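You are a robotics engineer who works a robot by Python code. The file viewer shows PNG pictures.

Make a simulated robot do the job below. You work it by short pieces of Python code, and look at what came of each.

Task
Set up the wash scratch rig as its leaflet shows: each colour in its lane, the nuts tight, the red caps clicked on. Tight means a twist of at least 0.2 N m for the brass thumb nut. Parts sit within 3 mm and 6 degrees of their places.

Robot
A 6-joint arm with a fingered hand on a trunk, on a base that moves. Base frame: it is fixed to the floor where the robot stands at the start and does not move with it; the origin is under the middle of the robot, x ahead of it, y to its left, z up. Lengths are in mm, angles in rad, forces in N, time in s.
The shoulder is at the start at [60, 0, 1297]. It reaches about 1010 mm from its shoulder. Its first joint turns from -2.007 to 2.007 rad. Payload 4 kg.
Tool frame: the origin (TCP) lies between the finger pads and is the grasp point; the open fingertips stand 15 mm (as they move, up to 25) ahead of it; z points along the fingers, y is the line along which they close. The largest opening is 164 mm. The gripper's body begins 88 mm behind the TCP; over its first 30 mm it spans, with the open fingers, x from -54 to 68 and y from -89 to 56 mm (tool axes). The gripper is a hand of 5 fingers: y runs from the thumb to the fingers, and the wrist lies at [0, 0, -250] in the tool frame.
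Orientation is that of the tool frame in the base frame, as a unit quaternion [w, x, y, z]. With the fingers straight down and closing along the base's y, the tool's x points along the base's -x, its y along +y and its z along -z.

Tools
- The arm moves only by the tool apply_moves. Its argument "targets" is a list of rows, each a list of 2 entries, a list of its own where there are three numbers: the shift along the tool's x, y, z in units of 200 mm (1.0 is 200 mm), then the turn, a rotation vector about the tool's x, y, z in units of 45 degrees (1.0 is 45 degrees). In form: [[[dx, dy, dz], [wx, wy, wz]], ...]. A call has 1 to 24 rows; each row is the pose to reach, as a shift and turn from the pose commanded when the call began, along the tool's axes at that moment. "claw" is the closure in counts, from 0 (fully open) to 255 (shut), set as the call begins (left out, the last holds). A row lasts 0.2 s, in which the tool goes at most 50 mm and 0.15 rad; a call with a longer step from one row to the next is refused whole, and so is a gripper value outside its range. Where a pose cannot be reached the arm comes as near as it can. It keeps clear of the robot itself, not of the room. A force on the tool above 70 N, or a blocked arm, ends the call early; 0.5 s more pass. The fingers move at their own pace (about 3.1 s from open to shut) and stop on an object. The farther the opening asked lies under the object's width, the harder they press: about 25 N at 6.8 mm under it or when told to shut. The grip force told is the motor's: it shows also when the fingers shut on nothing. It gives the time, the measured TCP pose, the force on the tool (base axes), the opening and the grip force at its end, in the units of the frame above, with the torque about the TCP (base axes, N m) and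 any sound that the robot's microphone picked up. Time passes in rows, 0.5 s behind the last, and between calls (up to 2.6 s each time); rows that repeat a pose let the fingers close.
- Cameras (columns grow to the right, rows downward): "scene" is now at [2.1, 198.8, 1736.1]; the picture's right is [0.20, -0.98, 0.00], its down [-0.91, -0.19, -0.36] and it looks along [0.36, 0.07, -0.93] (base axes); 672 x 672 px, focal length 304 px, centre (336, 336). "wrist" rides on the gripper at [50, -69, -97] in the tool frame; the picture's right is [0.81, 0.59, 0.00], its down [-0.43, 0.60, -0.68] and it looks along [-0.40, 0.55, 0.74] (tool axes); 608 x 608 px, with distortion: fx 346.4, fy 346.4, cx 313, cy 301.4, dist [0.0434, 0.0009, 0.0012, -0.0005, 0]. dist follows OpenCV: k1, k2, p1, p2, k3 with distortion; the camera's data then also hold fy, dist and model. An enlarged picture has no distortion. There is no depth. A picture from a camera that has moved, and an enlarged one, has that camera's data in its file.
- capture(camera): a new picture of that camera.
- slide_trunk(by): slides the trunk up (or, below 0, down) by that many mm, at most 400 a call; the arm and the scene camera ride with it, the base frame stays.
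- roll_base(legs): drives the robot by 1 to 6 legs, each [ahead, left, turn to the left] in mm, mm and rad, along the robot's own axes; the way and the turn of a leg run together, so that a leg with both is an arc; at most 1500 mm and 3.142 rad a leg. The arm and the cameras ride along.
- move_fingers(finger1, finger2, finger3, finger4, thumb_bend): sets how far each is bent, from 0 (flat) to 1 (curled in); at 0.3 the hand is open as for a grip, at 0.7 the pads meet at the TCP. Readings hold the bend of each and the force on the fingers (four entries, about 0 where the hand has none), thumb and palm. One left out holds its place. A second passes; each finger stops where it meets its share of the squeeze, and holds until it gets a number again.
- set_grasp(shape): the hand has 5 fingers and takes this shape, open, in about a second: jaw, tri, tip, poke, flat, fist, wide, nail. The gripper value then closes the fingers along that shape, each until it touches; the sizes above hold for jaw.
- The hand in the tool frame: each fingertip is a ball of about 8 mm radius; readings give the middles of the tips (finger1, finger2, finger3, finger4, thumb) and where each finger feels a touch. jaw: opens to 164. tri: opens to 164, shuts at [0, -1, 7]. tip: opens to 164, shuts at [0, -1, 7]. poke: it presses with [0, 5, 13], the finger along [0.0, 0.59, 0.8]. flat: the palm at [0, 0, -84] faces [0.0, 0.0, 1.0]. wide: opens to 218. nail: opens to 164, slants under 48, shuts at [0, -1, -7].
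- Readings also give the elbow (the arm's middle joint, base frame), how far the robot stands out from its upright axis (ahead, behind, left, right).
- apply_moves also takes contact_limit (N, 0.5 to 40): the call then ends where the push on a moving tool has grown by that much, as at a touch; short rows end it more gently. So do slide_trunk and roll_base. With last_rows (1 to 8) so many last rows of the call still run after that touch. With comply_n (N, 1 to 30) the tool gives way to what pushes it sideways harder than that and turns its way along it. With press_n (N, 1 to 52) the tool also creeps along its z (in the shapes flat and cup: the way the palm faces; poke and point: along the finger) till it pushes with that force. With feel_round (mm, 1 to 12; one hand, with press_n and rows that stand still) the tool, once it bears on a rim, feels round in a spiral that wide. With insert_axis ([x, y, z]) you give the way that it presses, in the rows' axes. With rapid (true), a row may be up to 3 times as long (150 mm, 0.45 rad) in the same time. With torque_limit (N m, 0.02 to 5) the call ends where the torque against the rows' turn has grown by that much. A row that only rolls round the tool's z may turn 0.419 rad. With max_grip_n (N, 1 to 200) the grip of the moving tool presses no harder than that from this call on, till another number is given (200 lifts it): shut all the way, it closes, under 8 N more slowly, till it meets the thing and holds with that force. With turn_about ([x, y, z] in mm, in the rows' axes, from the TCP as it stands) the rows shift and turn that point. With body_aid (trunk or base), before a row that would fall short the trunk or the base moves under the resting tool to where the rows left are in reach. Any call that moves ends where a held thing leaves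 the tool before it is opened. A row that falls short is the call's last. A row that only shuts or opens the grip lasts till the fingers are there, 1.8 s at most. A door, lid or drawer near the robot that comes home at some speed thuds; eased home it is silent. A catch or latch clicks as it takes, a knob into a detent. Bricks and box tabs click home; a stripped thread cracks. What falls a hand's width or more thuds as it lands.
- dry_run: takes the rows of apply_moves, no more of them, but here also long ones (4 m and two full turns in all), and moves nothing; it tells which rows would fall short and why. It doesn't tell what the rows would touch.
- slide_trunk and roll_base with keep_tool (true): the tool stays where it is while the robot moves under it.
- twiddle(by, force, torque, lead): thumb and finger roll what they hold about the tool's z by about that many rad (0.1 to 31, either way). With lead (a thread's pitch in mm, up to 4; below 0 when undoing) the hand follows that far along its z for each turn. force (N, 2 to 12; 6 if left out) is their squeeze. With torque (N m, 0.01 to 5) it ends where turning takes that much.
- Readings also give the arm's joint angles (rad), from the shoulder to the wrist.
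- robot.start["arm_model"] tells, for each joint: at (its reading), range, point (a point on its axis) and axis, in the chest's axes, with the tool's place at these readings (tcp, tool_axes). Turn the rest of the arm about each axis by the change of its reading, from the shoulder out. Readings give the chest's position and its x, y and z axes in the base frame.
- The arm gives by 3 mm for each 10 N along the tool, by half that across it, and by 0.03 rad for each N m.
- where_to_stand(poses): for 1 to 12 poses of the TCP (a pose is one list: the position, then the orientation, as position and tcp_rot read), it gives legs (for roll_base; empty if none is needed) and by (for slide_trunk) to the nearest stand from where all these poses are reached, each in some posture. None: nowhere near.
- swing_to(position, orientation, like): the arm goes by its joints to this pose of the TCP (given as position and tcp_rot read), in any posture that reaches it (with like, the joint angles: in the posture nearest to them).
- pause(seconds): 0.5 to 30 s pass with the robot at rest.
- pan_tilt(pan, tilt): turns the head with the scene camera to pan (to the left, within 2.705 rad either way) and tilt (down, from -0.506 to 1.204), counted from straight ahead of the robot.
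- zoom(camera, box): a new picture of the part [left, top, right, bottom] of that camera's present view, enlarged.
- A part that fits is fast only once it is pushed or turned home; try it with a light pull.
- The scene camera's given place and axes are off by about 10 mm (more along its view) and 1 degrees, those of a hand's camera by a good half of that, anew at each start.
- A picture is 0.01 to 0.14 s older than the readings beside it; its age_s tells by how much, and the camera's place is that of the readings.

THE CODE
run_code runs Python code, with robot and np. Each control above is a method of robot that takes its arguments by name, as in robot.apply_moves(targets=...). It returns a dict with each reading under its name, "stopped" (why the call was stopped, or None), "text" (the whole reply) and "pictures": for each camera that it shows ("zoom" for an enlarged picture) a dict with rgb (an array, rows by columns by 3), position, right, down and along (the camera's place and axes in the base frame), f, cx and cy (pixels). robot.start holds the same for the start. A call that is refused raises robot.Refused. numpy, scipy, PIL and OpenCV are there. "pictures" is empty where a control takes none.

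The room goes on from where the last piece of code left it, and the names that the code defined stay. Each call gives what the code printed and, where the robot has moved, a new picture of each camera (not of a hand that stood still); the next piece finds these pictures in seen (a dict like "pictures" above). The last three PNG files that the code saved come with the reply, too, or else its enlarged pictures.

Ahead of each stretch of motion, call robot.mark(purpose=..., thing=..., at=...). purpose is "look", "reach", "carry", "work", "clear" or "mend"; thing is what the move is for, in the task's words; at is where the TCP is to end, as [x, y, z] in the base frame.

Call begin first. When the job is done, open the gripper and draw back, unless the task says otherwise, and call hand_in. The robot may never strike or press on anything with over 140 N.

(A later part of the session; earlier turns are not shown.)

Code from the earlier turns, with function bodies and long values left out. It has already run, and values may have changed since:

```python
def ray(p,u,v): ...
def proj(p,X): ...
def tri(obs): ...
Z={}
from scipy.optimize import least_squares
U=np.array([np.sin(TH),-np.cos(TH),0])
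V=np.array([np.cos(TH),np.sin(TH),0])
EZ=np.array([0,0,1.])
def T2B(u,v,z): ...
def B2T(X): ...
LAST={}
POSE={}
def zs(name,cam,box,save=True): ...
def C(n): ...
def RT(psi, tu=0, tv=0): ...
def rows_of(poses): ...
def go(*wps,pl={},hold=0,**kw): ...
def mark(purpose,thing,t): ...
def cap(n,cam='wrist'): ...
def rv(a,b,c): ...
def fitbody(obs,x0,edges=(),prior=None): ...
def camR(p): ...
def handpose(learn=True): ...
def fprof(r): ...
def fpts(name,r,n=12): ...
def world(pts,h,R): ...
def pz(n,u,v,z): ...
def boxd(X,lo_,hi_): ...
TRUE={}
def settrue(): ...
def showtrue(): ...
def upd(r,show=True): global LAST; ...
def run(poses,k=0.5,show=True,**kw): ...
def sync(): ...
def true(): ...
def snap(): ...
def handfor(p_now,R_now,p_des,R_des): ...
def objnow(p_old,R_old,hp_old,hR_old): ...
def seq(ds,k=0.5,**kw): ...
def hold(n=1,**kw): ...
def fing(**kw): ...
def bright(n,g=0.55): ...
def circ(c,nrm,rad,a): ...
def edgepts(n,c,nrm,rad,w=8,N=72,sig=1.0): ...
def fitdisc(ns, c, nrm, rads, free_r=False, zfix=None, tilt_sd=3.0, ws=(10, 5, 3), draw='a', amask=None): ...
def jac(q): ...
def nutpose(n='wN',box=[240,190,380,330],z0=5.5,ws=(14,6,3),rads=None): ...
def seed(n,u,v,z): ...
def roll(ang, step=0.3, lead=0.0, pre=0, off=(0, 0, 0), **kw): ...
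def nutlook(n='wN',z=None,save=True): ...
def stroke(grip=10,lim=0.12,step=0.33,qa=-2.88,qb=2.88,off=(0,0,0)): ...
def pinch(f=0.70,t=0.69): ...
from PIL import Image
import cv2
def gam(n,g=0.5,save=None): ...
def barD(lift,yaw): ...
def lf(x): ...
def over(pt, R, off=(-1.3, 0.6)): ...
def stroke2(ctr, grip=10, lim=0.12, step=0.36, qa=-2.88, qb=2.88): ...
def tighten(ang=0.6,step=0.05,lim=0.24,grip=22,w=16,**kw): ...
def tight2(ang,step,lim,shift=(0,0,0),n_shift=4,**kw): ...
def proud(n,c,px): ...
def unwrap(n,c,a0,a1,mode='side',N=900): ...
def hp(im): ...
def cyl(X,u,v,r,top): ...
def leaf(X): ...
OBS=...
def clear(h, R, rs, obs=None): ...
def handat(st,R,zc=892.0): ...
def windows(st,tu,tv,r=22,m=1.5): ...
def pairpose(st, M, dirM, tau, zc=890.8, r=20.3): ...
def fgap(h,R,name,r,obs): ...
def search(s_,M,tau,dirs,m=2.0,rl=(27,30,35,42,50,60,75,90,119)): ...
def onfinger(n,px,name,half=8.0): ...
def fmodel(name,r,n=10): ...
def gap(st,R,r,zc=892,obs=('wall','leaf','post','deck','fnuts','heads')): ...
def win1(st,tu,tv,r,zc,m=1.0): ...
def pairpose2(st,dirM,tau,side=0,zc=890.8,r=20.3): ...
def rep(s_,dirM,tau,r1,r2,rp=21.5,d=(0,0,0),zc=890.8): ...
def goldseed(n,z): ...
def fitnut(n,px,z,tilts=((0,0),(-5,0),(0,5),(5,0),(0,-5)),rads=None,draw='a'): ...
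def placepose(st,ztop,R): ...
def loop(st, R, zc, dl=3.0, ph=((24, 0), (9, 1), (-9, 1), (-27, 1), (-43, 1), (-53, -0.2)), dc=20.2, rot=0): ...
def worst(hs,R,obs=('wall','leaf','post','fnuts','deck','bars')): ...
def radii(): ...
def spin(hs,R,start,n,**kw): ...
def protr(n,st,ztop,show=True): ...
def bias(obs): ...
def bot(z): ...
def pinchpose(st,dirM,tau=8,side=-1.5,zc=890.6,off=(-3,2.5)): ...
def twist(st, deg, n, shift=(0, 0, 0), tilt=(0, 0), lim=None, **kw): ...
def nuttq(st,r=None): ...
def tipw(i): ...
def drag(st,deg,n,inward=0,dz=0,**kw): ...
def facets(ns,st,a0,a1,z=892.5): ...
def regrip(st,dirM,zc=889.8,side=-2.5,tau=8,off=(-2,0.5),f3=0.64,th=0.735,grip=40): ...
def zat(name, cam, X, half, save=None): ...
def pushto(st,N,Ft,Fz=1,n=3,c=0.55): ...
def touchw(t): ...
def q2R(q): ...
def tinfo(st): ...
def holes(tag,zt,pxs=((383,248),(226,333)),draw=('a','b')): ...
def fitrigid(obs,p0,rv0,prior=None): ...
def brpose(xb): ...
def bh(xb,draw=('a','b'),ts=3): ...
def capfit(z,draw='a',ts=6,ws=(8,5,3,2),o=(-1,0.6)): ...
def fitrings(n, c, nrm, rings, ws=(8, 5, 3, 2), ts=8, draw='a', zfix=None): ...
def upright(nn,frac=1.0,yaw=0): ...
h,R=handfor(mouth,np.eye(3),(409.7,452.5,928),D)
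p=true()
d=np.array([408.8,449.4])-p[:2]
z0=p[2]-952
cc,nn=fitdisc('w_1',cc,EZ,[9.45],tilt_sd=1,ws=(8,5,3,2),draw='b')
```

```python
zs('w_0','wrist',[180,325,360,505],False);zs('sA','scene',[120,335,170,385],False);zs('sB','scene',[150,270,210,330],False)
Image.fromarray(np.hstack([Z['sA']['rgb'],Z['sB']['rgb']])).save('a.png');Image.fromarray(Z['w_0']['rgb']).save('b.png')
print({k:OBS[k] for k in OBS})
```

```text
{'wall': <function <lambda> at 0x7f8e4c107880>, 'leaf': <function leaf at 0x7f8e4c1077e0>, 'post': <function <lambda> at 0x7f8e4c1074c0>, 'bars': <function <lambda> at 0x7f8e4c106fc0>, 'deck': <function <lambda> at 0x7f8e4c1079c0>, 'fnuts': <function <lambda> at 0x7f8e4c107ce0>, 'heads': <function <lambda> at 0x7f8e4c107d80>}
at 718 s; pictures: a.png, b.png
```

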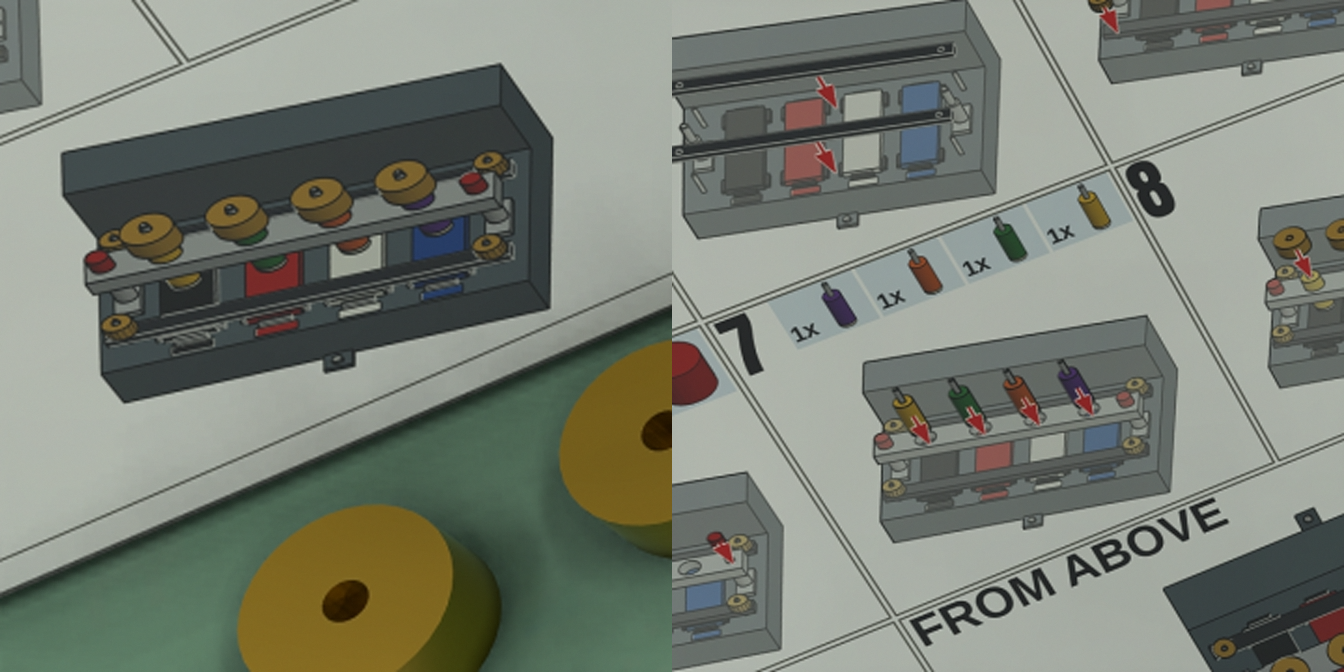

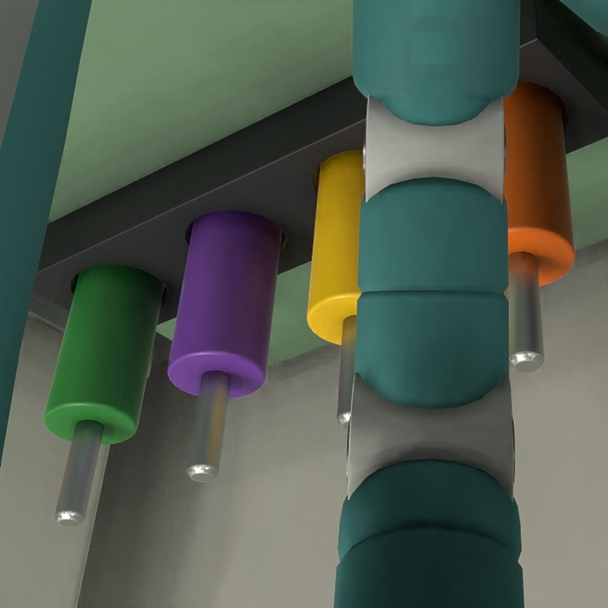

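```python
def onaxis(n,px,xy):
    o,d=ray(C(n),*px);o=B2T(o);d=B2T(d);t=((np.array(xy)-o[:2])@d[:2])/(d[:2]@d[:2]);return o+t*d
for xy,pxs in (((579.1,593.5),((202,473),(216,374),(236,235))),((627.4,594.7),((69,518),(91,423))),((483.3,592.9),((527,361),(520,255)))):
    print([np.round(onaxis('w_0',px,xy),1).tolist() for px in pxs])
a=onaxis('w_0',(168,370),(579.1,593.5));b=onaxis('w_0',(265,377),(579.1,593.5));print('body dia',np.linalg.norm(a-b))
a=onaxis('w_0',(189,460),(579.1,593.5));b=onaxis('w_0',(218,463),(579.1,593.5));print('pin dia',np.linalg.norm(a-b))
HD=dict(orange=(483.3,592.9),yellow=(531.7,593.1),purple=(579.1,593.5),green=(627.4,594.7))
def cyl(X,c,r,z0,z1):
    dr=np.linalg.norm(X[:,:2]-np.array(c),axis=1)-r;dz=np.maximum(X[:,2]-z1,z0-X[:,2]);return np.where((dr<0)&(dz<0),np.maximum(dr,dz),np.hypot(np.maximum(dr,0),np.maximum(dz,0)))
def headobs(keys): return lambda X:np.min([np.minimum(cyl(X,HD[k],11.7,820,880),cyl(X,HD[k],3.7,820,903.4)) for k in keys],axis=0)
for k in HD:
    OBS['oh']=headobs([j for j in HD if j!=k])
    for psi in (70,90,110,130):
        print(k,psi,clear((*HD[k],882),RT(psi),dict(f1=119,f2=25,f3=25,f4=119,th=25),['oh','wall','bars','deck']),clear((*HD[k],882),RT(psi),dict(f1=94,f2=19,f3=19,f4=94,th=19),['oh','wall']))
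print(robot.dry_run(targets=rows_of([(T2B(627,594,940),RT(90)),(T2B(627,594,882),RT(90))]))['text'][:500])
```

```text
[[579.0, 593.6, 904.7], [579.1, 593.5, 878.9], [579.1, 593.5, 836.4]]
[[627.6, 594.4, 904.3], [627.5, 594.6, 878.7]]
[[482.8, 593.2, 904.3], [483.0, 593.1, 878.1]]
body dia 25.473841185443195
pin dia 7.2443800473083
orange 70 {'oh': (7.3, 'f3'), 'wall': (-10.3, 'f1'), 'bars': (44.3, 'th'), 'deck': (34.9, 'th')} {'oh': (8.9, 'f3'), 'wall': (-10.5, 'f1')}
orange 90 {'oh': (18.7, 'f3'), 'wall': (-10.3, 'f1'), 'bars': (27.5, 'f1'), 'deck': (26.6, 'f1')} {'oh': (9.9, 'f4'), 'wall': (-10.5, 'f1')}
orange 110 {'oh': (4.9, 'f4'), 'wall': (-1.5, 'f1'), 'bars': (10.5, 'f1'), 'deck': (18.7, 'f1')} {'oh': (-12.4, 'f4'), 'wall': (-10.5, 'f1')}
orange 130 {'oh': (16.4, 'th'), 'wall': (-10.5, 'f2'), 'bars': (16.6, 'f1'), 'deck': (26.0, 'f1')} {'oh': (15.1, 'f4'), 'wall': (-6.2, 'f2')}
yellow 70 {'oh': (6.5, 'f3'), 'wall': (-9.8, 'f1'), 'bars': (67.7, 'f1'), 'deck': (51.9, 'f1')} {'oh': (8.1, 'f3'), 'wall': (-1.2, 'f1')}
yellow 90 {'oh': (17.8, 'f3'), 'wall': (-9.6, 'f1'), 'bars': (27.7, 'f1'), 'deck': (26.6, 'f1')} {'oh': (10.8, 'f4'), 'wall': (3.4, 'f1')}
yellow 110 {'oh': (4.9, 'f4'), 'wall': (16.8, 'f1'), 'bars': (12.6, 'f1'), 'deck': (26.0, 'f1')} {'oh': (-12.4, 'f4'), 'wall': (21.4, 'f1')}
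yellow 130 {'oh': (-2.1, 'f2'), 'wall': (36.9, 'f2'), 'bars': (40.0, 'f1'), 'deck': (38.9, 'f1')} {'oh': (-0.4, 'f2'), 'wall': (42.2, 'f2')}
purple 70 {'oh': (5.2, 'f1'), 'wall': (14.9, 'f1'), 'bars': (73.9, 'f1'), 'deck': (55.8, 'f1')} {'oh': (-12.4, 'f1'), 'wall': (46.2, 'f1')}
purple 90 {'oh': (18.0, 'f3'), 'wall': (20.9, 'f1'), 'bars': (43.0, 'f1'), 'deck': (36.0, 'f1')} {'oh': (8.7, 'f1'), 'wall': (50.8, 'f1')}
purple 110 {'oh': (7.1, 'f2'), 'wall': (50.4, 'f1'), 'bars': (51.3, 'f1'), 'deck': (50.4, 'f1')} {'oh': (8.5, 'f2'), 'wall': (67.0, 'f1')}
purple 130 {'oh': (-2.7, 'f2'), 'wall': (84.3, 'f2'), 'bars': (83.9, 'f1'), 'deck': (78.6, 'f1')} {'oh': (-0.8, 'f2'), 'wall': (89.6, 'f2')}
green 70 {'oh': (5.5, 'f1'), 'wall': (63.2, 'f1'), 'bars': (102.0, 'f1'), 'deck': (84.5, 'f1')} {'oh': (-12.4, 'f1'), 'wall': (94.5, 'f1')}
green 90 {'oh': (19.5, 'f2'), 'wall': (69.2, 'f1'), 'bars': (84.1, 'f1'), 'deck': (75.0, 'f1')} {'oh': (7.8, 'f1'), 'wall': (99.1, 'f1')}
green 110 {'oh': (8.2, 'f2'), 'wall': (94.2, 'f1'), 'bars': (98.3, 'f1'), 'deck': (93.5, 'f1')} {'oh': (9.6, 'f2'), 'wall': (114.8, 'f1')}
green 130 {'oh': (-1.8, 'f2'), 'wall': (132.6, 'f2'), 'bars': (130.9, 'f1'), 'deck': (124.4, 'f1')} {'oh': (0.4, 'f2'), 'wall': (137.9, 'f2')}
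every row is in reach
fingertips at the last pose, as now bent (base frame): [[758.0, 131.0, 883.0], [857.0, 112.0, 877.0], [872.0, 102.0, 877.0], [911.0, 20.0, 878.0], [848.0, 85.0, 877.0]]
at 718 s; pictures: scene, wrist
```

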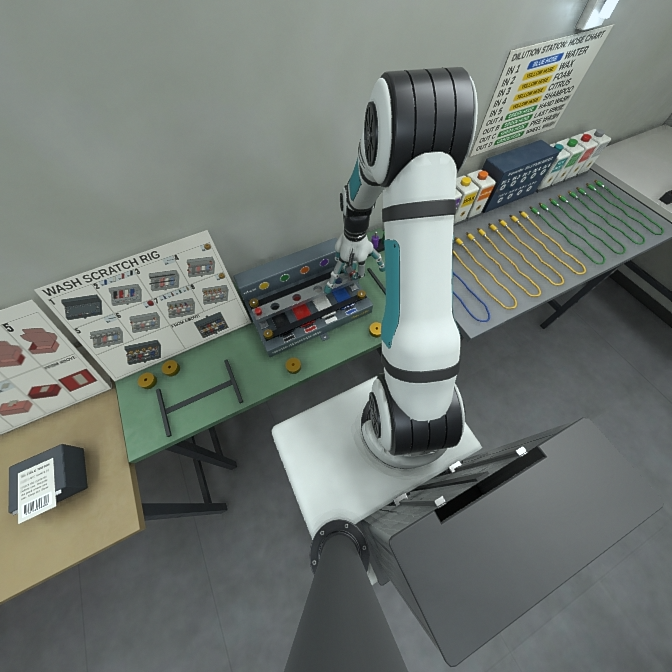

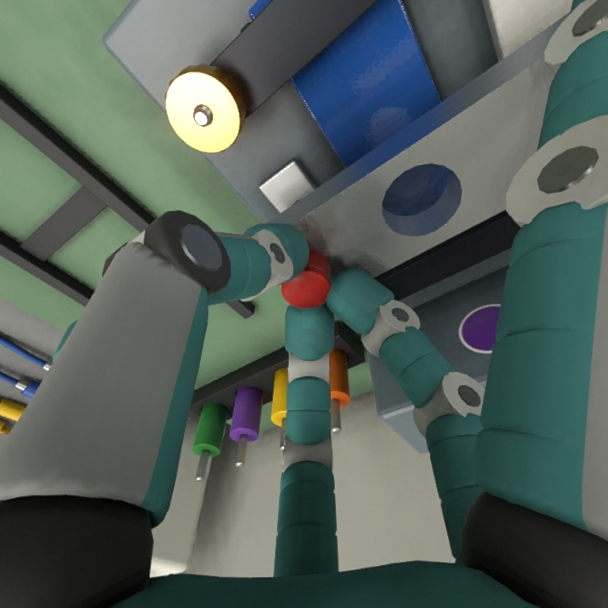

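```python
ims=[]
for n in ('s1','s2','s3','sh','sall','s0'):
    print(n,Z[n]['rgb'].shape,np.round(B2T(np.array(Z[n]['position']))),Z[n]['f'])
Image.fromarray(Z['sh']['rgb']).save('a.png');cap('wA');zs('w_1','wrist',[0,330,278,608],False);Image.fromarray(Z['w_1']['rgb']).save('b.png');zs('sA','scene',[420,140,540,260])
```

```text
s1 (672, 672, 3) [-118.  160. 1736.] 1821.0
s2 (672, 672, 3) [-118.  160. 1736.] 1821.0
s3 (672, 672, 3) [-118.  160. 1736.] 1821.0
sh (672, 672, 3) [-118.  160. 1736.] 1568.9
sall (672, 672, 3) [-118.  160. 1736.] 599.9
s0 (672, 672, 3) [-118.  160. 1736.] 303.5
at 718 s; pictures: a.png, b.png, sA.png
```

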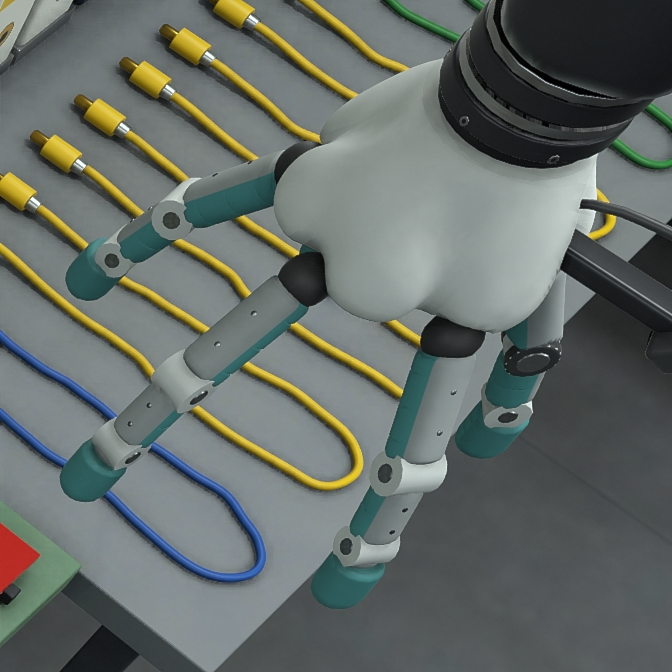

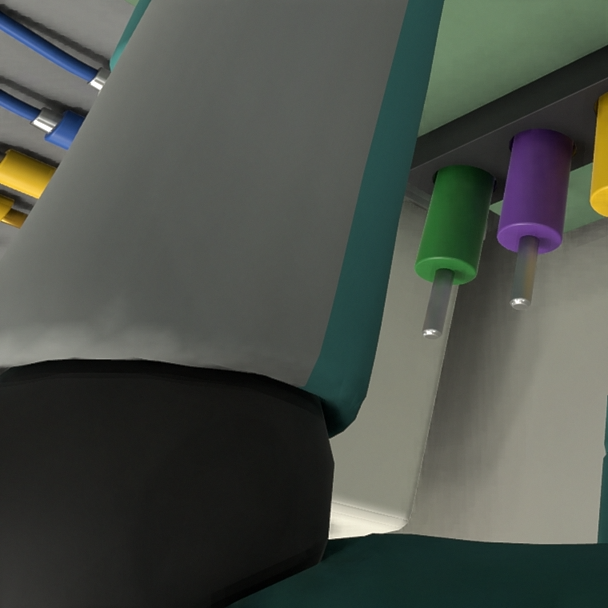

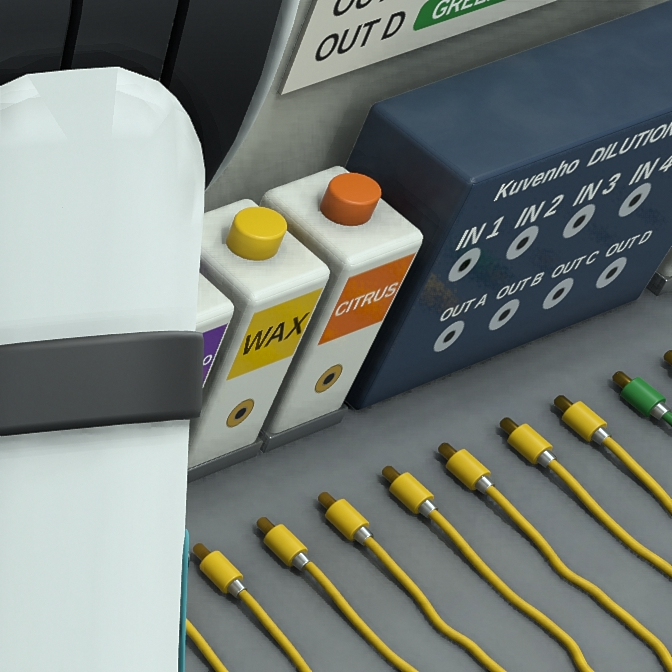

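```python
Image.fromarray(Z['sall']['rgb']).save('a.png')
c0=robot.start['pictures']['scene']['rgb'];Image.fromarray(cv2.resize(Z['s0']['rgb'][180:340,380:540],(800,800),interpolation=cv2.INTER_CUBIC)).save('b.png')
for n in [k for k in Z if k[0]=='s']:
    q=proj(C(n),T2B(700,590,900))[0]
    if 30<q[0]<640 and 30<q[1]<640: print(n,np.round(q),round(Z[n]['f']),np.round(B2T(np.array(Z[n]['position']))),POSE[n]['time'] if n in POSE and POSE[n] else None)
```

```text
s0 [426. 190.] 304 [-118.  160. 1736.] None
s10 [615. 295.] 1700 [  88.  -80. 1656.] 5.7
s12 [615. 295.] 1700 [  88.  -80. 1656.] 6.6
s22 [484.  57.] 2266 [  90.  -79. 1656.] 65.6
at 718 s; pictures: a.png, b.png
```

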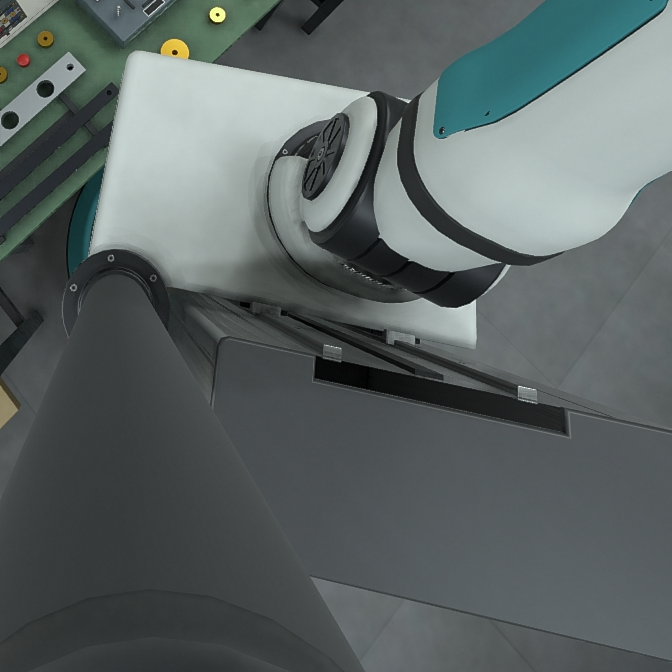

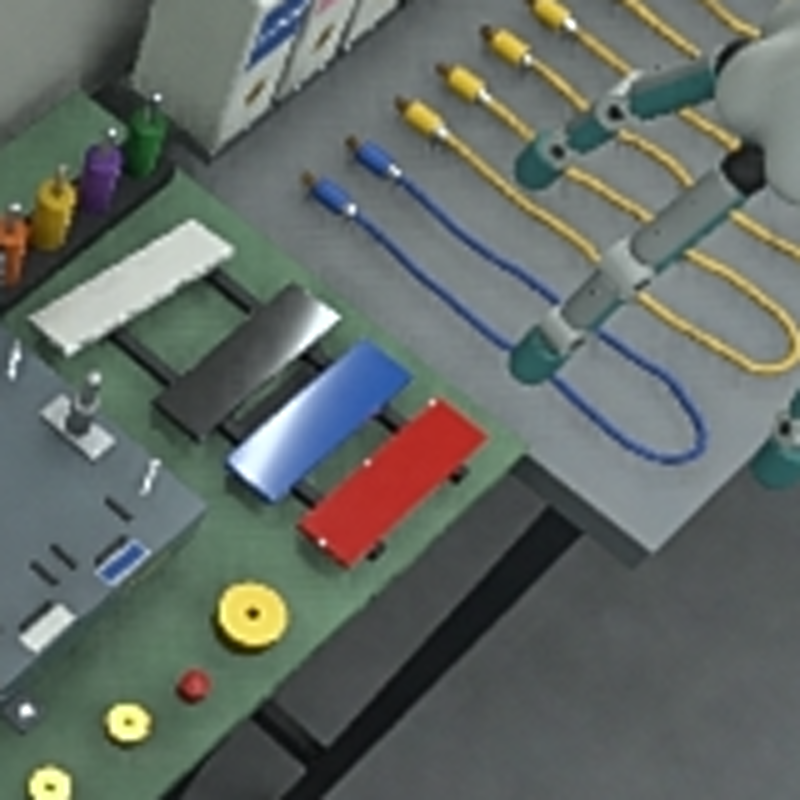

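```python
im=Z['s10']['rgb'];Image.fromarray(im).save('a.png')
Image.fromarray(cv2.resize(Z['s0']['rgb'][140:230,385:475],(720,720),interpolation=cv2.INTER_CUBIC)).save('b.png')
```

```text
at 718 s; pictures: a.png, b.png
```

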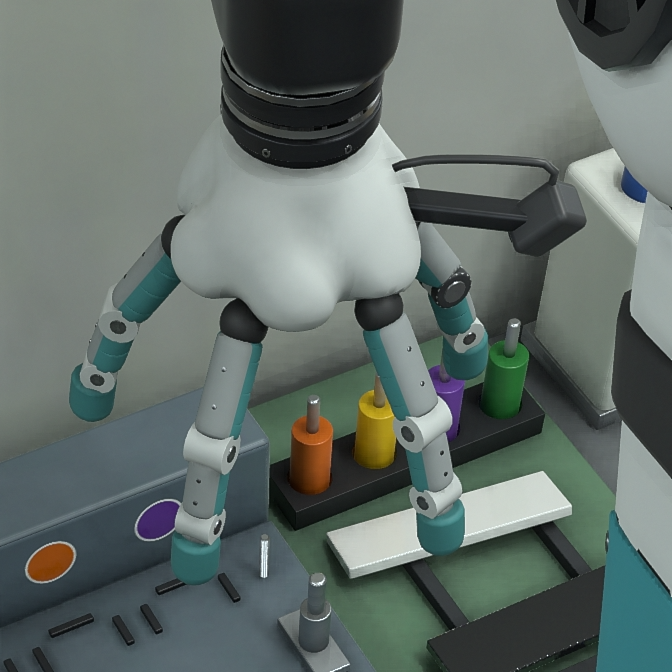

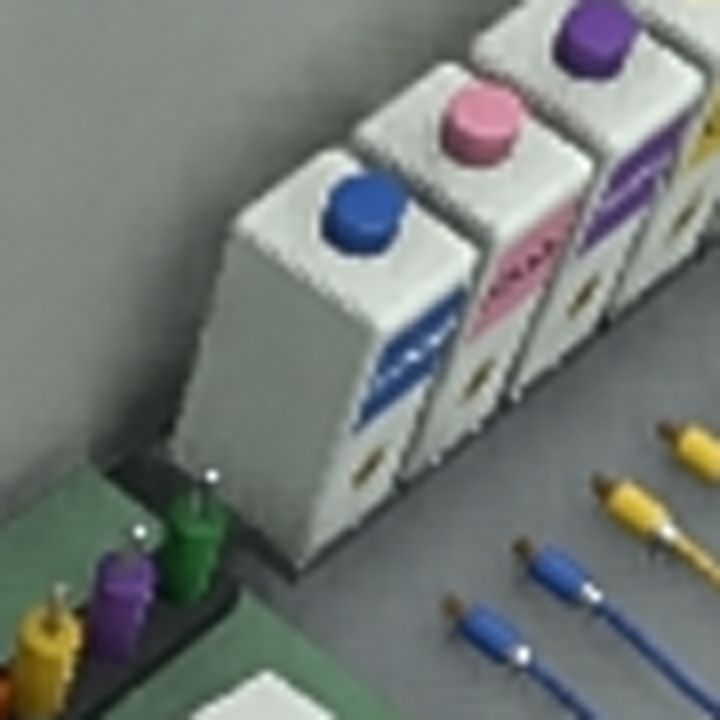

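```python
s=lambda x,y:(385+x/8-0.44,140+y/8-0.44)
for a,b in (((297,578),(596,428)),((238,222),(566,168))):
    X,e=tri([(C('s0'),*s(*a)),(C('s10'),*b)]);print(B2T(X),e)
    if a[0]==297: Xf=B2T(X)
print(onaxis('s0',s(378,332),Xf[:2]+[3,3]))
OBS['carton']=lambda X:np.linalg.norm(np.maximum(np.maximum(np.array([Xf[0],Xf[1],700])-X[:,:3],X[:,:3]-np.array([1100,720,960])),0),axis=1)
OBS['room']=lambda X:680-X[:,1]
for psi in (60,75,90):
    print(psi,clear((*HD['green'],899),RT(psi),dict(f1=119,f2=18,f3=18,f4=119,th=18),['carton','room']))
```

```text
[699.2 576.  800.7] [2.1811963507951018, 2.1811963507953798]
[699.9 661.5 946. ] [1.1169253415603297, 1.1169253415601619]
[701.7 579.9 943.2]
60 {'carton': (16.6, 'f3'), 'room': (25.1, 'f2')}
75 {'carton': (14.0, 'f4'), 'room': (28.1, 'f2')}
90 {'carton': (-4.6, 'f4'), 'room': (34.3, 'f2')}
at 718 s; pictures: none, as the robot has not moved
```

```python
OBS['oh']=headobs(['orange','purple','green'])
print(clear((*HD['yellow'],902),RT(120),dict(f1=119,f2=21,f3=21,f4=119,th=21),['oh','wall','carton']),clear((*HD['yellow'],902),RT(120),dict(f1=94,f2=12,f3=12,f4=94,th=12),['oh','wall']))
mark('clear','red cap (right)',(409,453,965))
sync();hold(1,w=26);sync();p=true();R=RT(120);h=over((*HD['yellow'],902),R)
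mark('reach','yellow head',h)
go((p[0],p[1],968),(h[0]-12,h[1]-15,975,R),(h[0],h[1],960),(h[0],h[1],932,R),pl=dict(vend=8,blend=30))
def pinfit(n,xy,zb,draw='a',lean=(0,0),ts=0.5,zsd=1.0,ws=(14,8,5,3,2)):
    zat(n,'wrist',(*xy,zb),60,False)
    c,nn=fitdisc(n,T2B(*xy,zb),T2B(*lean,1),[RB],tilt_sd=ts,zfix=(zb,zsd),free_r=False,ws=ws,draw=draw);return B2T(c),B2T(nn)
RB=12.0
c,nn=pinfit('w_0',HD['yellow'],877.7)
```

```text
{'oh': (9.4, 'f2'), 'wall': (35.4, 'f1'), 'carton': (36.9, 'f4')} {'oh': (6.1, 'f4'), 'wall': (36.9, 'f1')}
t=719.1 [407.4 452.6 935.4] psi 89.95 tilt [-0.17, 0.21] F [ 0.3 -0.5 -0.7] Tq [-0.02, 0.01, -0.02] w 26.4 g 0.1 ff [0.0, 0.1, 0.1, 0.1, 0.0, 0.0]
Traceback (most recent call last):
  File "code315", line 4, in <module>
    sync();hold(1,w=26);sync();p=true();R=RT(120);h=over((*HD['yellow'],902),R)
           ~~~~^^^^^^^^
  File "code84", line 39, in hold
    def hold(n=1,**kw): return run([(CMD['p'],CMD['R'])]*n,k=0,**kw)
                               ~~~^^^^^^^^^^^^^^^^^^^^^^^^^^^^^^^^^^
  File "code84", line 21, in run
    r=upd(robot.apply_moves(targets=rows_of(part),**kw),show);kw.pop('claw',None)
  File "code84", line 13, in upd
    if l.split(':')[0] not in s and not l.startswith('joints allow'): print('   |',l)
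       ^^^^^^^^^^^^^^^^^^^^^^^^
TypeError: argument of type 'function' is not iterable
at 719 s; pictures: scene, wrist
```

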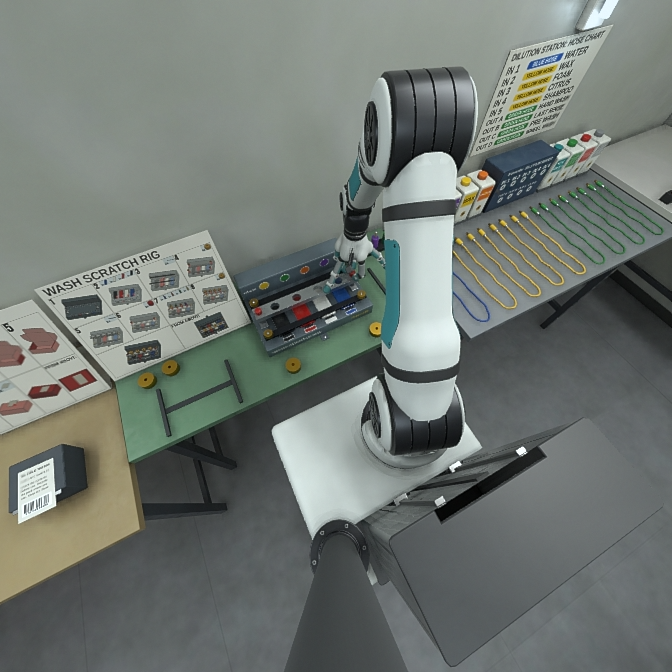

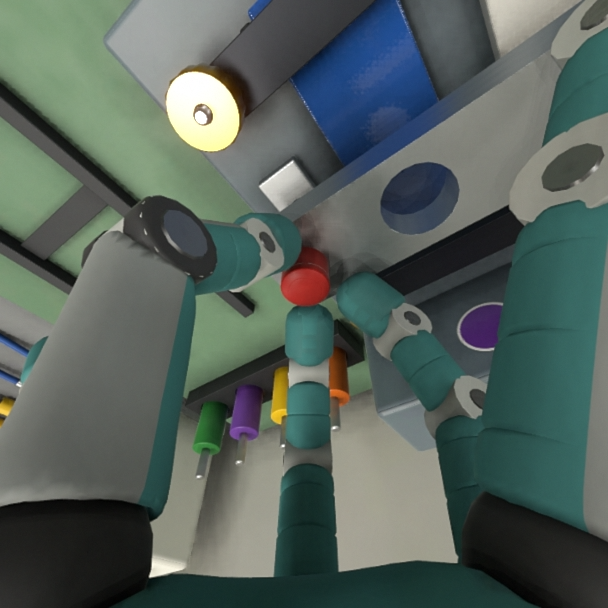

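```python
s={'time','position','tcp_rot','ft_force','wrist_torque','gripper_width','finger_force','shape','bend','finger forces','fingertips','joint angles','elbow','trunk travel left (down, up)','robot x, y, heading','stands out','chest position','chest axes','head pan, tilt','mean force'}
sync();p=true();print(p,LAST['time']);R=RT(120);h=over((*HD['yellow'],902),R)
mark('reach','yellow head',h)
go((p[0],p[1],968),(h[0]-12,h[1]-15,975,R),(h[0],h[1],960),(h[0],h[1],932,R),pl=dict(vend=8,blend=30))
def pinfit(n,xy,zb,draw='a',lean=(0,0),ts=0.5,zsd=1.0,ws=(14,8,5,3,2)):
    zat(n,'wrist',(*xy,zb),60,False)
    c,nn=fitdisc(n,T2B(*xy,zb),T2B(*lean,1),[RB],tilt_sd=ts,zfix=(zb,zsd),free_r=False,ws=ws,draw=draw);return B2T(c),B2T(nn)
RB=12.0
c,nn=pinfit('w_0',HD['yellow'],877.7)
```

```text
[407.4 452.6 935.4] 719.1
t=721.7 [532.7 593.  929.3] psi 120.05 tilt [0.15, -0.36] F [ 0.1 -0.   0.6] Tq [0.02, 0.0, -0.04] w 25.5 g 0.0 ff [0.1, 0.0, 0.0, 0.0, 0.1, 0.1]
   err [ 1.8  1.1 -2.7] [-0.36, -0.15, 0.05]
  disc [531.6 588.7 884.7] lean [-3.1, -0.0] r [12.0] inl 0.75
at 722 s; pictures: scene, wrist, a.png
```

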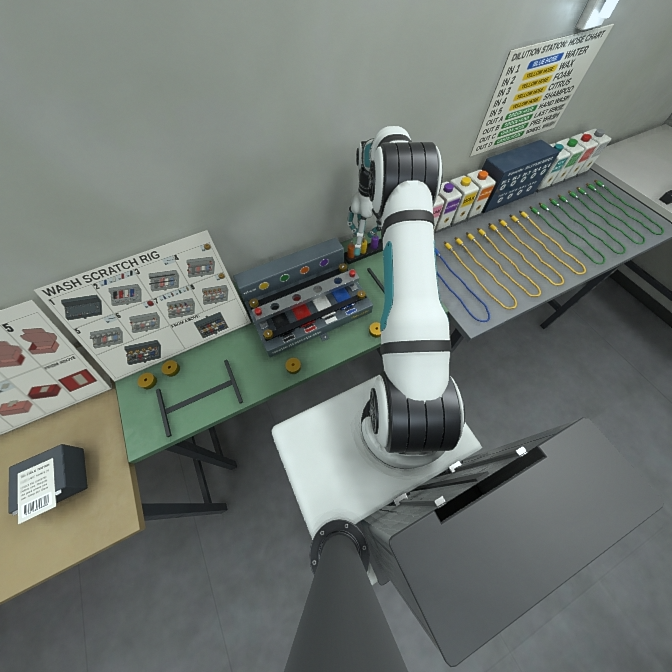

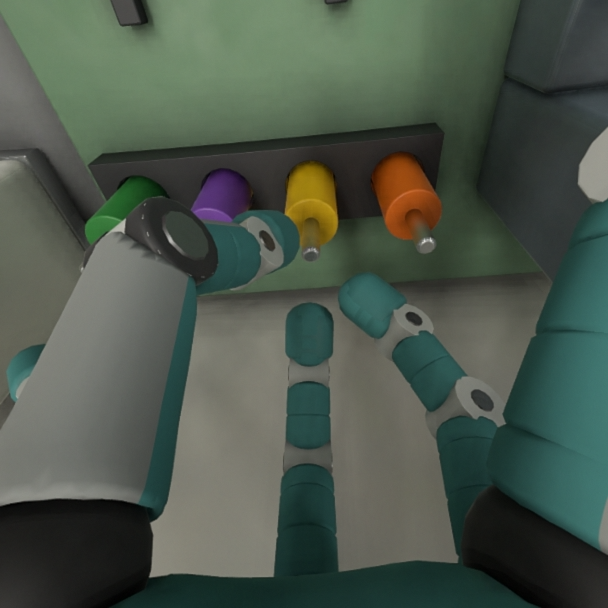

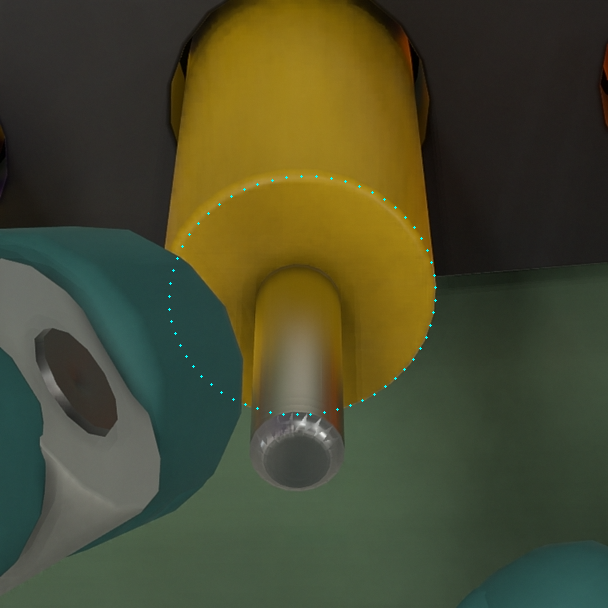

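```python
pt=pz('w_0',297,459,903.4);print(pt,pz('w_0',300,295,877.7))
c,nn=fitdisc('w_0',seed('w_0',301,295,877.7),EZ,[12.6],free_r=True,zfix=(877.7,0.1),tilt_sd=0.1,ws=(8,5,3,2),draw='a')
print('sides',np.linalg.norm(pz('w_0',165,280,877)-pz('w_0',436,283,877))/2, 'pin',np.linalg.norm(pz('w_0',250,450,902.4)-pz('w_0',344,452,902.4))/2)
h=over(pt,R);sync()
go((h[0],h[1],915,R),(h[0],h[1],902.5,R),pl=dict(vmax=12,vend=4),contact_limit=3,k=0)
sync();hold(1,w=2,max_grip_n=10);sync();print(LAST['fingertips'])
zat('w_0','wrist',(*pt[:2],880),60,'w_0')
```

```text
[532.4 592.8 903.4] [532.2 592.  877.7]
  disc [531.8 592.5 877.7] lean [-0.0, -0.0] r [12.47] inl 0.85
sides 12.76061389733551 pin 3.9547299233963296
t=723.2 [530.4 591.3 903.9] psi 120.02 tilt [-0.06, 0.2] F [0.3 0.2 0.4] Tq [0.0, 0.01, -0.02] w 25.5 g 0.1 ff [0.0, 0.0, 0.0, 0.0, 0.0, 0.1]
   err [-1.1 -0.4  1.4] [0.2, 0.06, 0.02]
t=724.9 [530.4 591.5 904.2] psi 120.02 tilt [-0.06, 0.19] F [-0.2 -0.8  0.6] Tq [-0.02, -0.02, -0.01] w 1.8 g 6.6 ff [0.1, 3.7, 5.6, 0.0, 7.8, 0.0]
   | touch: [-, [1.6, 4.1, 6.7], [-3.7, 4.2, 7.3], -, [-0.3, -2.4, 7.1]]
   err [-0.   0.2  0.3] [-0.01, -0.0, 0.01]
[[104.5, -34.2, -5.4], [5.6, 7.6, 7.4], [-6.3, 8.4, 8.2], [-101.9, -34.4, -2.7], [0.4, -7.8, 7.1]]
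at 725 s; pictures: scene, wrist, a.png, w_0.png
```

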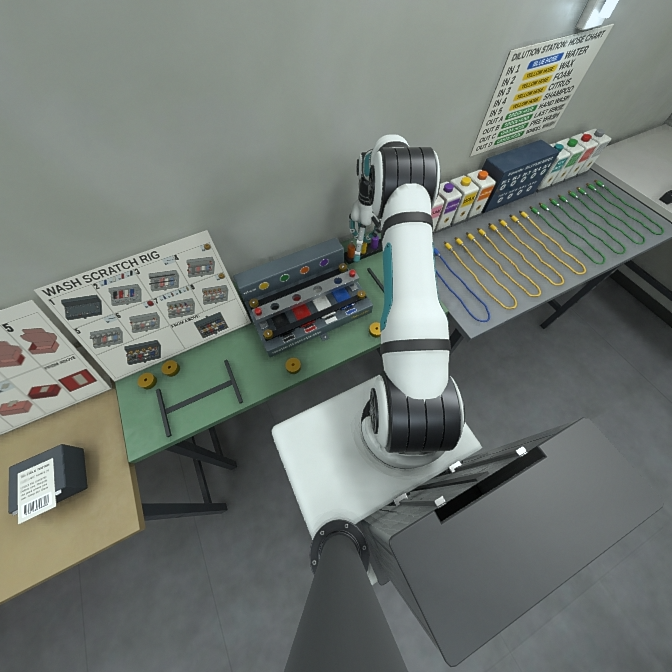

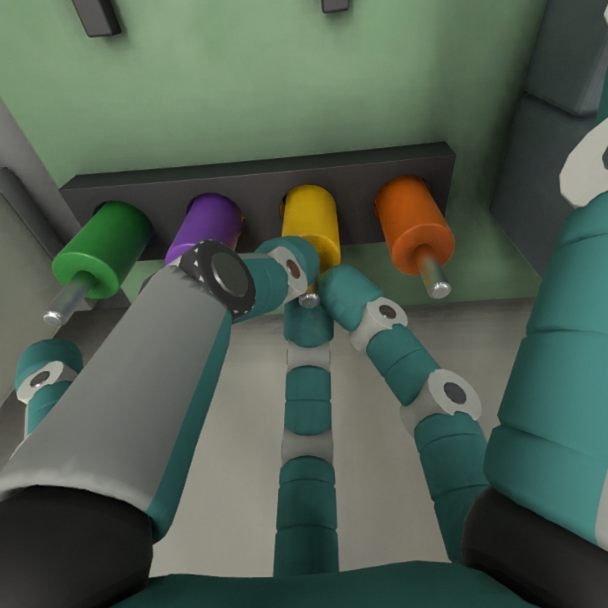

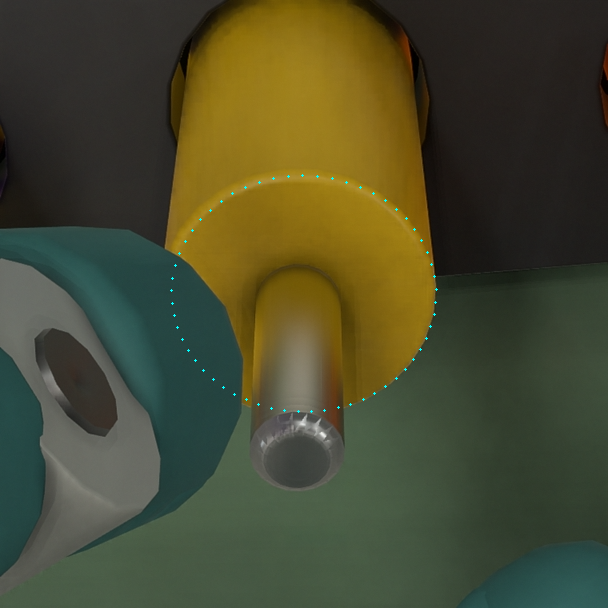

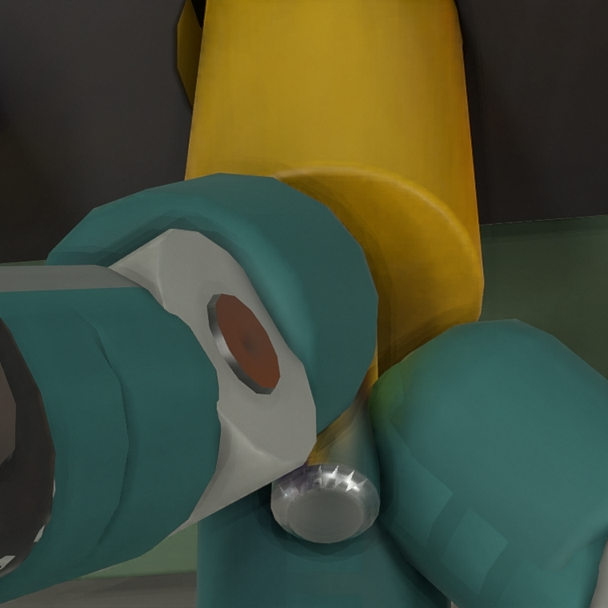

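```python
mark('carry','yellow head',(150,450.5,953))
sync();seq([(0,0,3),(0,0,9),(0,0,17),(0,0,27),(0,0,38)],k=0);print(LAST['fingertips'])
zs('w_0','wrist',[240,165,400,325],'w_0')
```

```text
t=726.3 [529.1 590.9 943.1] psi 120.02 tilt [-0.17, 0.21] F [-0.1 -0.2 -0.8] Tq [0.01, -0.03, -0.01] w 1.6 g 6.7 ff [0.0, 3.9, 5.6, 0.0, 7.7, 0.0]
   | touch: [-, [2.5, 3.8, 6.7], [-3.0, 3.6, 7.6], -, [-0.2, -2.9, 6.2]]
   err [-1.3 -0.5  0.9] [0.02, 0.11, -0.01]
[[89.0, -29.2, 4.6], [5.6, 7.6, 7.4], [-6.3, 8.4, 8.2], [-89.5, -29.9, 4.9], [0.4, -7.8, 7.1]]
at 726 s; pictures: scene, wrist, w_0.png
```

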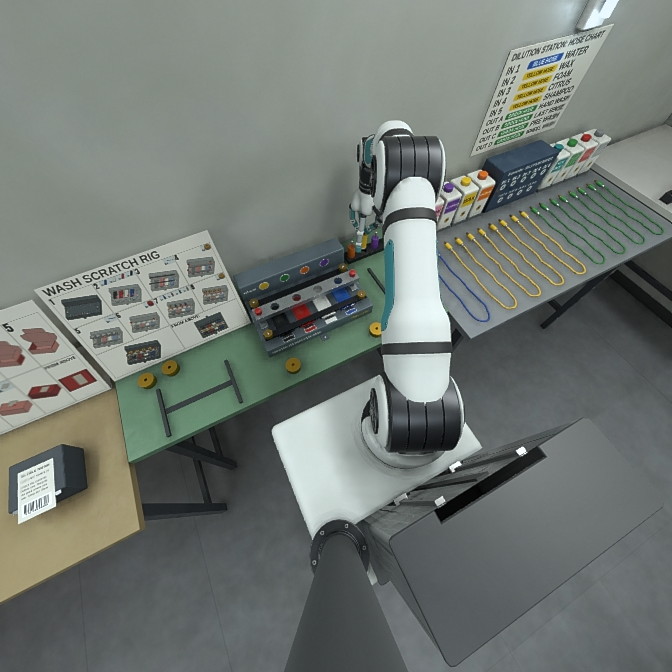

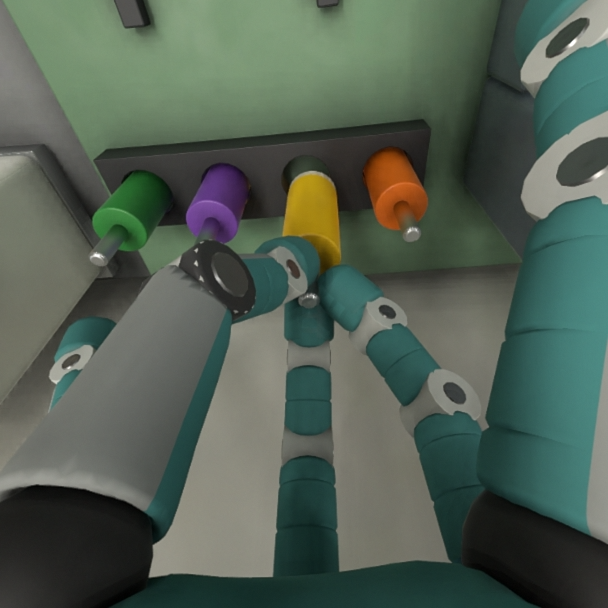

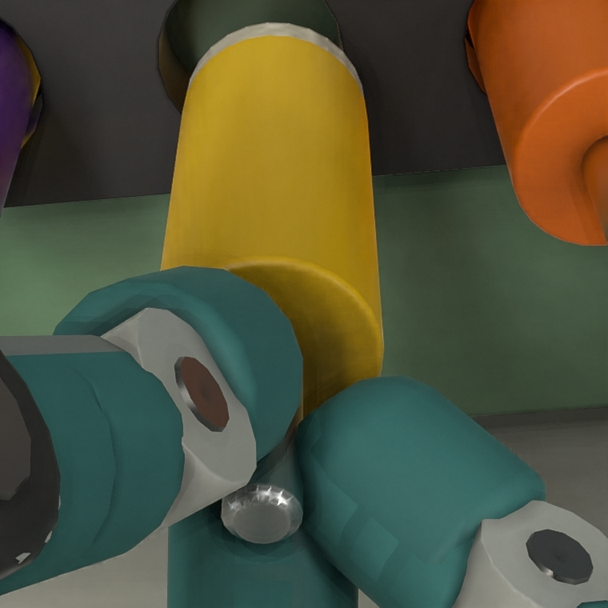

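```python
def edge_at(img,pts,nrms,w):
    tt_=np.arange(-w,w+0.01,0.25);Q=(pts[:,None,:]+tt_[None,:,None]*nrms[:,None,:]).astype('f4')
    sm=cv2.remap(img,Q[...,0],Q[...,1],cv2.INTER_LINEAR,borderMode=cv2.BORDER_REPLICATE);g_=np.linalg.norm(sm[:,4:]-sm[:,:-4],axis=2)
    j=g_.argmax(1);return pts+tt_[2:-2][j][:,None]*nrms,g_.max(1)
def headpts(cs,top,ax,rb,Lb):
    cp=np.array(cs['position']);out=[]
    # body outline, both sides
    for dep in np.linspace(33,Lb-8,16):
        cc_=top-dep*ax;v_=cp-cc_;v_=v_-(v_@ax)*ax;D_=np.linalg.norm(v_);e1=v_/D_;e2=np.cross(ax,e1);ca=rb/D_;sa=np.sqrt(1-ca*ca)
        for sg in (1,-1): out.append((cc_+rb*(ca*e1+sg*sa*e2),ca*e1+sg*sa*e2))
    def arc(dep,r_,angs):
        cc_=top-dep*ax;v_=cp-cc_;v_=v_-(v_@ax)*ax;e1=v_/np.linalg.norm(v_);e2=np.cross(ax,e1)
        for a_ in np.radians(angs): d_=np.cos(a_)*e1+np.sin(a_)*e2;out.append((cc_+r_*d_,d_))
    arc(Lb,rb-0.2,np.linspace(-65,65,14));arc(1.0,3.95,np.linspace(95,265,12))
    return np.array([o[0] for o in out]),np.array([o[1] for o in out])
def fithead(n,top,ax=(0,0,1),ws=(14,9,5,3,2),rb=12.7,Lb=82.8,draw='a',free=False,zsd=1.0):
    cs=C(n);img=cv2.GaussianBlur(Z[n]['rgb'].astype('f4'),(0,0),1.0);t0=T2B(*top);a0=T2B(*ax);x=np.r_[t0,0,0,rb,Lb]
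    def mod(x):
        a_=a0+x[3]*U+x[4]*V;a_=a_/np.linalg.norm(a_);X_,N_=headpts(cs,x[:3],a_,x[5],x[6]);p_=proj(cs,X_);n_=proj(cs,X_+0.2*N_)-p_;return p_,n_/np.linalg.norm(n_,axis=1)[:,None],a_
    for w_ in ws:
        p_,n_,_=mod(x);e_,g_=edge_at(img,p_,n_,w_);ok=g_>4
        f=lambda x:np.r_[((mod(x)[0]-e_)*n_).sum(1)[ok],(x[2]-t0[2])/zsd*2,x[3:5]/0.1,(x[5]-rb)*(3 if free else 200),(x[6]-Lb)*(0.5 if free else 200)]
        so=least_squares(f,x,loss='cauchy',f_scale=max(0.7,w_/5),x_scale=[1,1,1,.02,.02,.2,1]);x=so.x
    p_,n_,a_=mod(x);im=Z[n]['rgb'].copy()
    for q in p_: cv2.circle(im,(int(round(q[0])),int(round(q[1]))),1,(0,255,255),-1)
    if draw: Image.fromarray(im).save(draw+'.png')
    tp,an=B2T(x[:3]),B2T(a_);print('  head top',tp,'lean',np.round(np.degrees(an[:2]),1).tolist(),'foot',tp-x[6]*an,'r,L',np.round(x[5:],2).tolist(),'inl %.2f'%np.mean(np.abs(so.fun)<1.2),'top in tool',np.round(TRUE['R'].T@(x[:3]-TRUE['p']),1).tolist())
    return tp,an
tp=pz('w_0',262,517,true()[2]-0.9);print(tp)
tp,an=fithead('w_0',tp);fithead('w_0',tp,an,free=True,draw='b',zsd=0.3)
```

```text
[529.6 594.1 942.2]
  head top [529.1 588.2 949. ] lean [1.0, -1.0] foot [527.7 589.6 866.2] r,L [12.7, 82.8] inl 0.90 top in tool [1.4, -2.3, -5.9]
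  head top [529.1 588.3 948.9] lean [1.2, 0.8] foot [527.4 587.1 867.5] r,L [12.48, 81.52] inl 0.97 top in tool [1.3, -2.3, -5.9]
at 726 s; pictures: a.png, b.png
```

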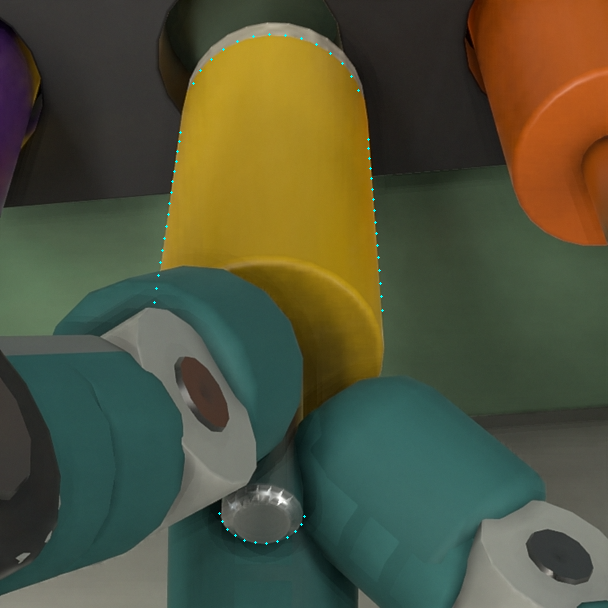

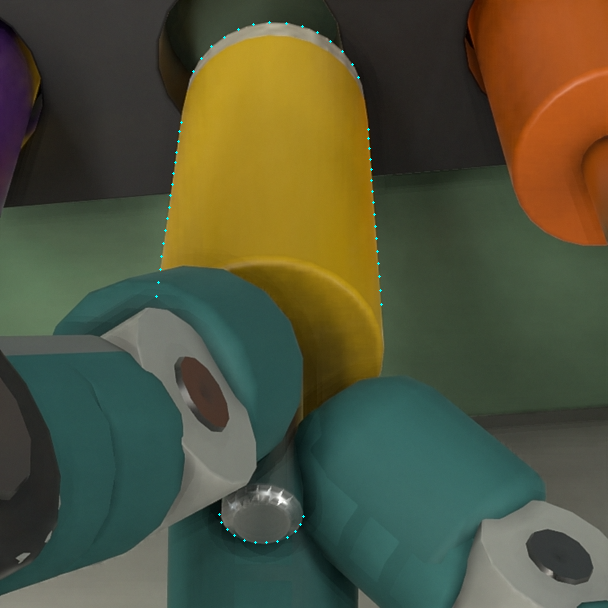

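```python
zat('w_1','wrist',(*HD['orange'],875),60,False);zat('w_2','wrist',(*HD['green'],880),65,False)
Image.fromarray(np.hstack([Z['w_1']['rgb'],Z['w_2']['rgb']])).save('a.png')
for n,k in (('w_1','orange'),('w_2','green')): print(proj(C(n),T2B(*HD[k],903.4)),proj(C(n),T2B(*HD[k],877.7)))
```

```text
[[369.7 454.3]] [[314.1 315.8]]
[[211.1 432.8]] [[310.9 297.7]]
at 726 s; pictures: a.png
```

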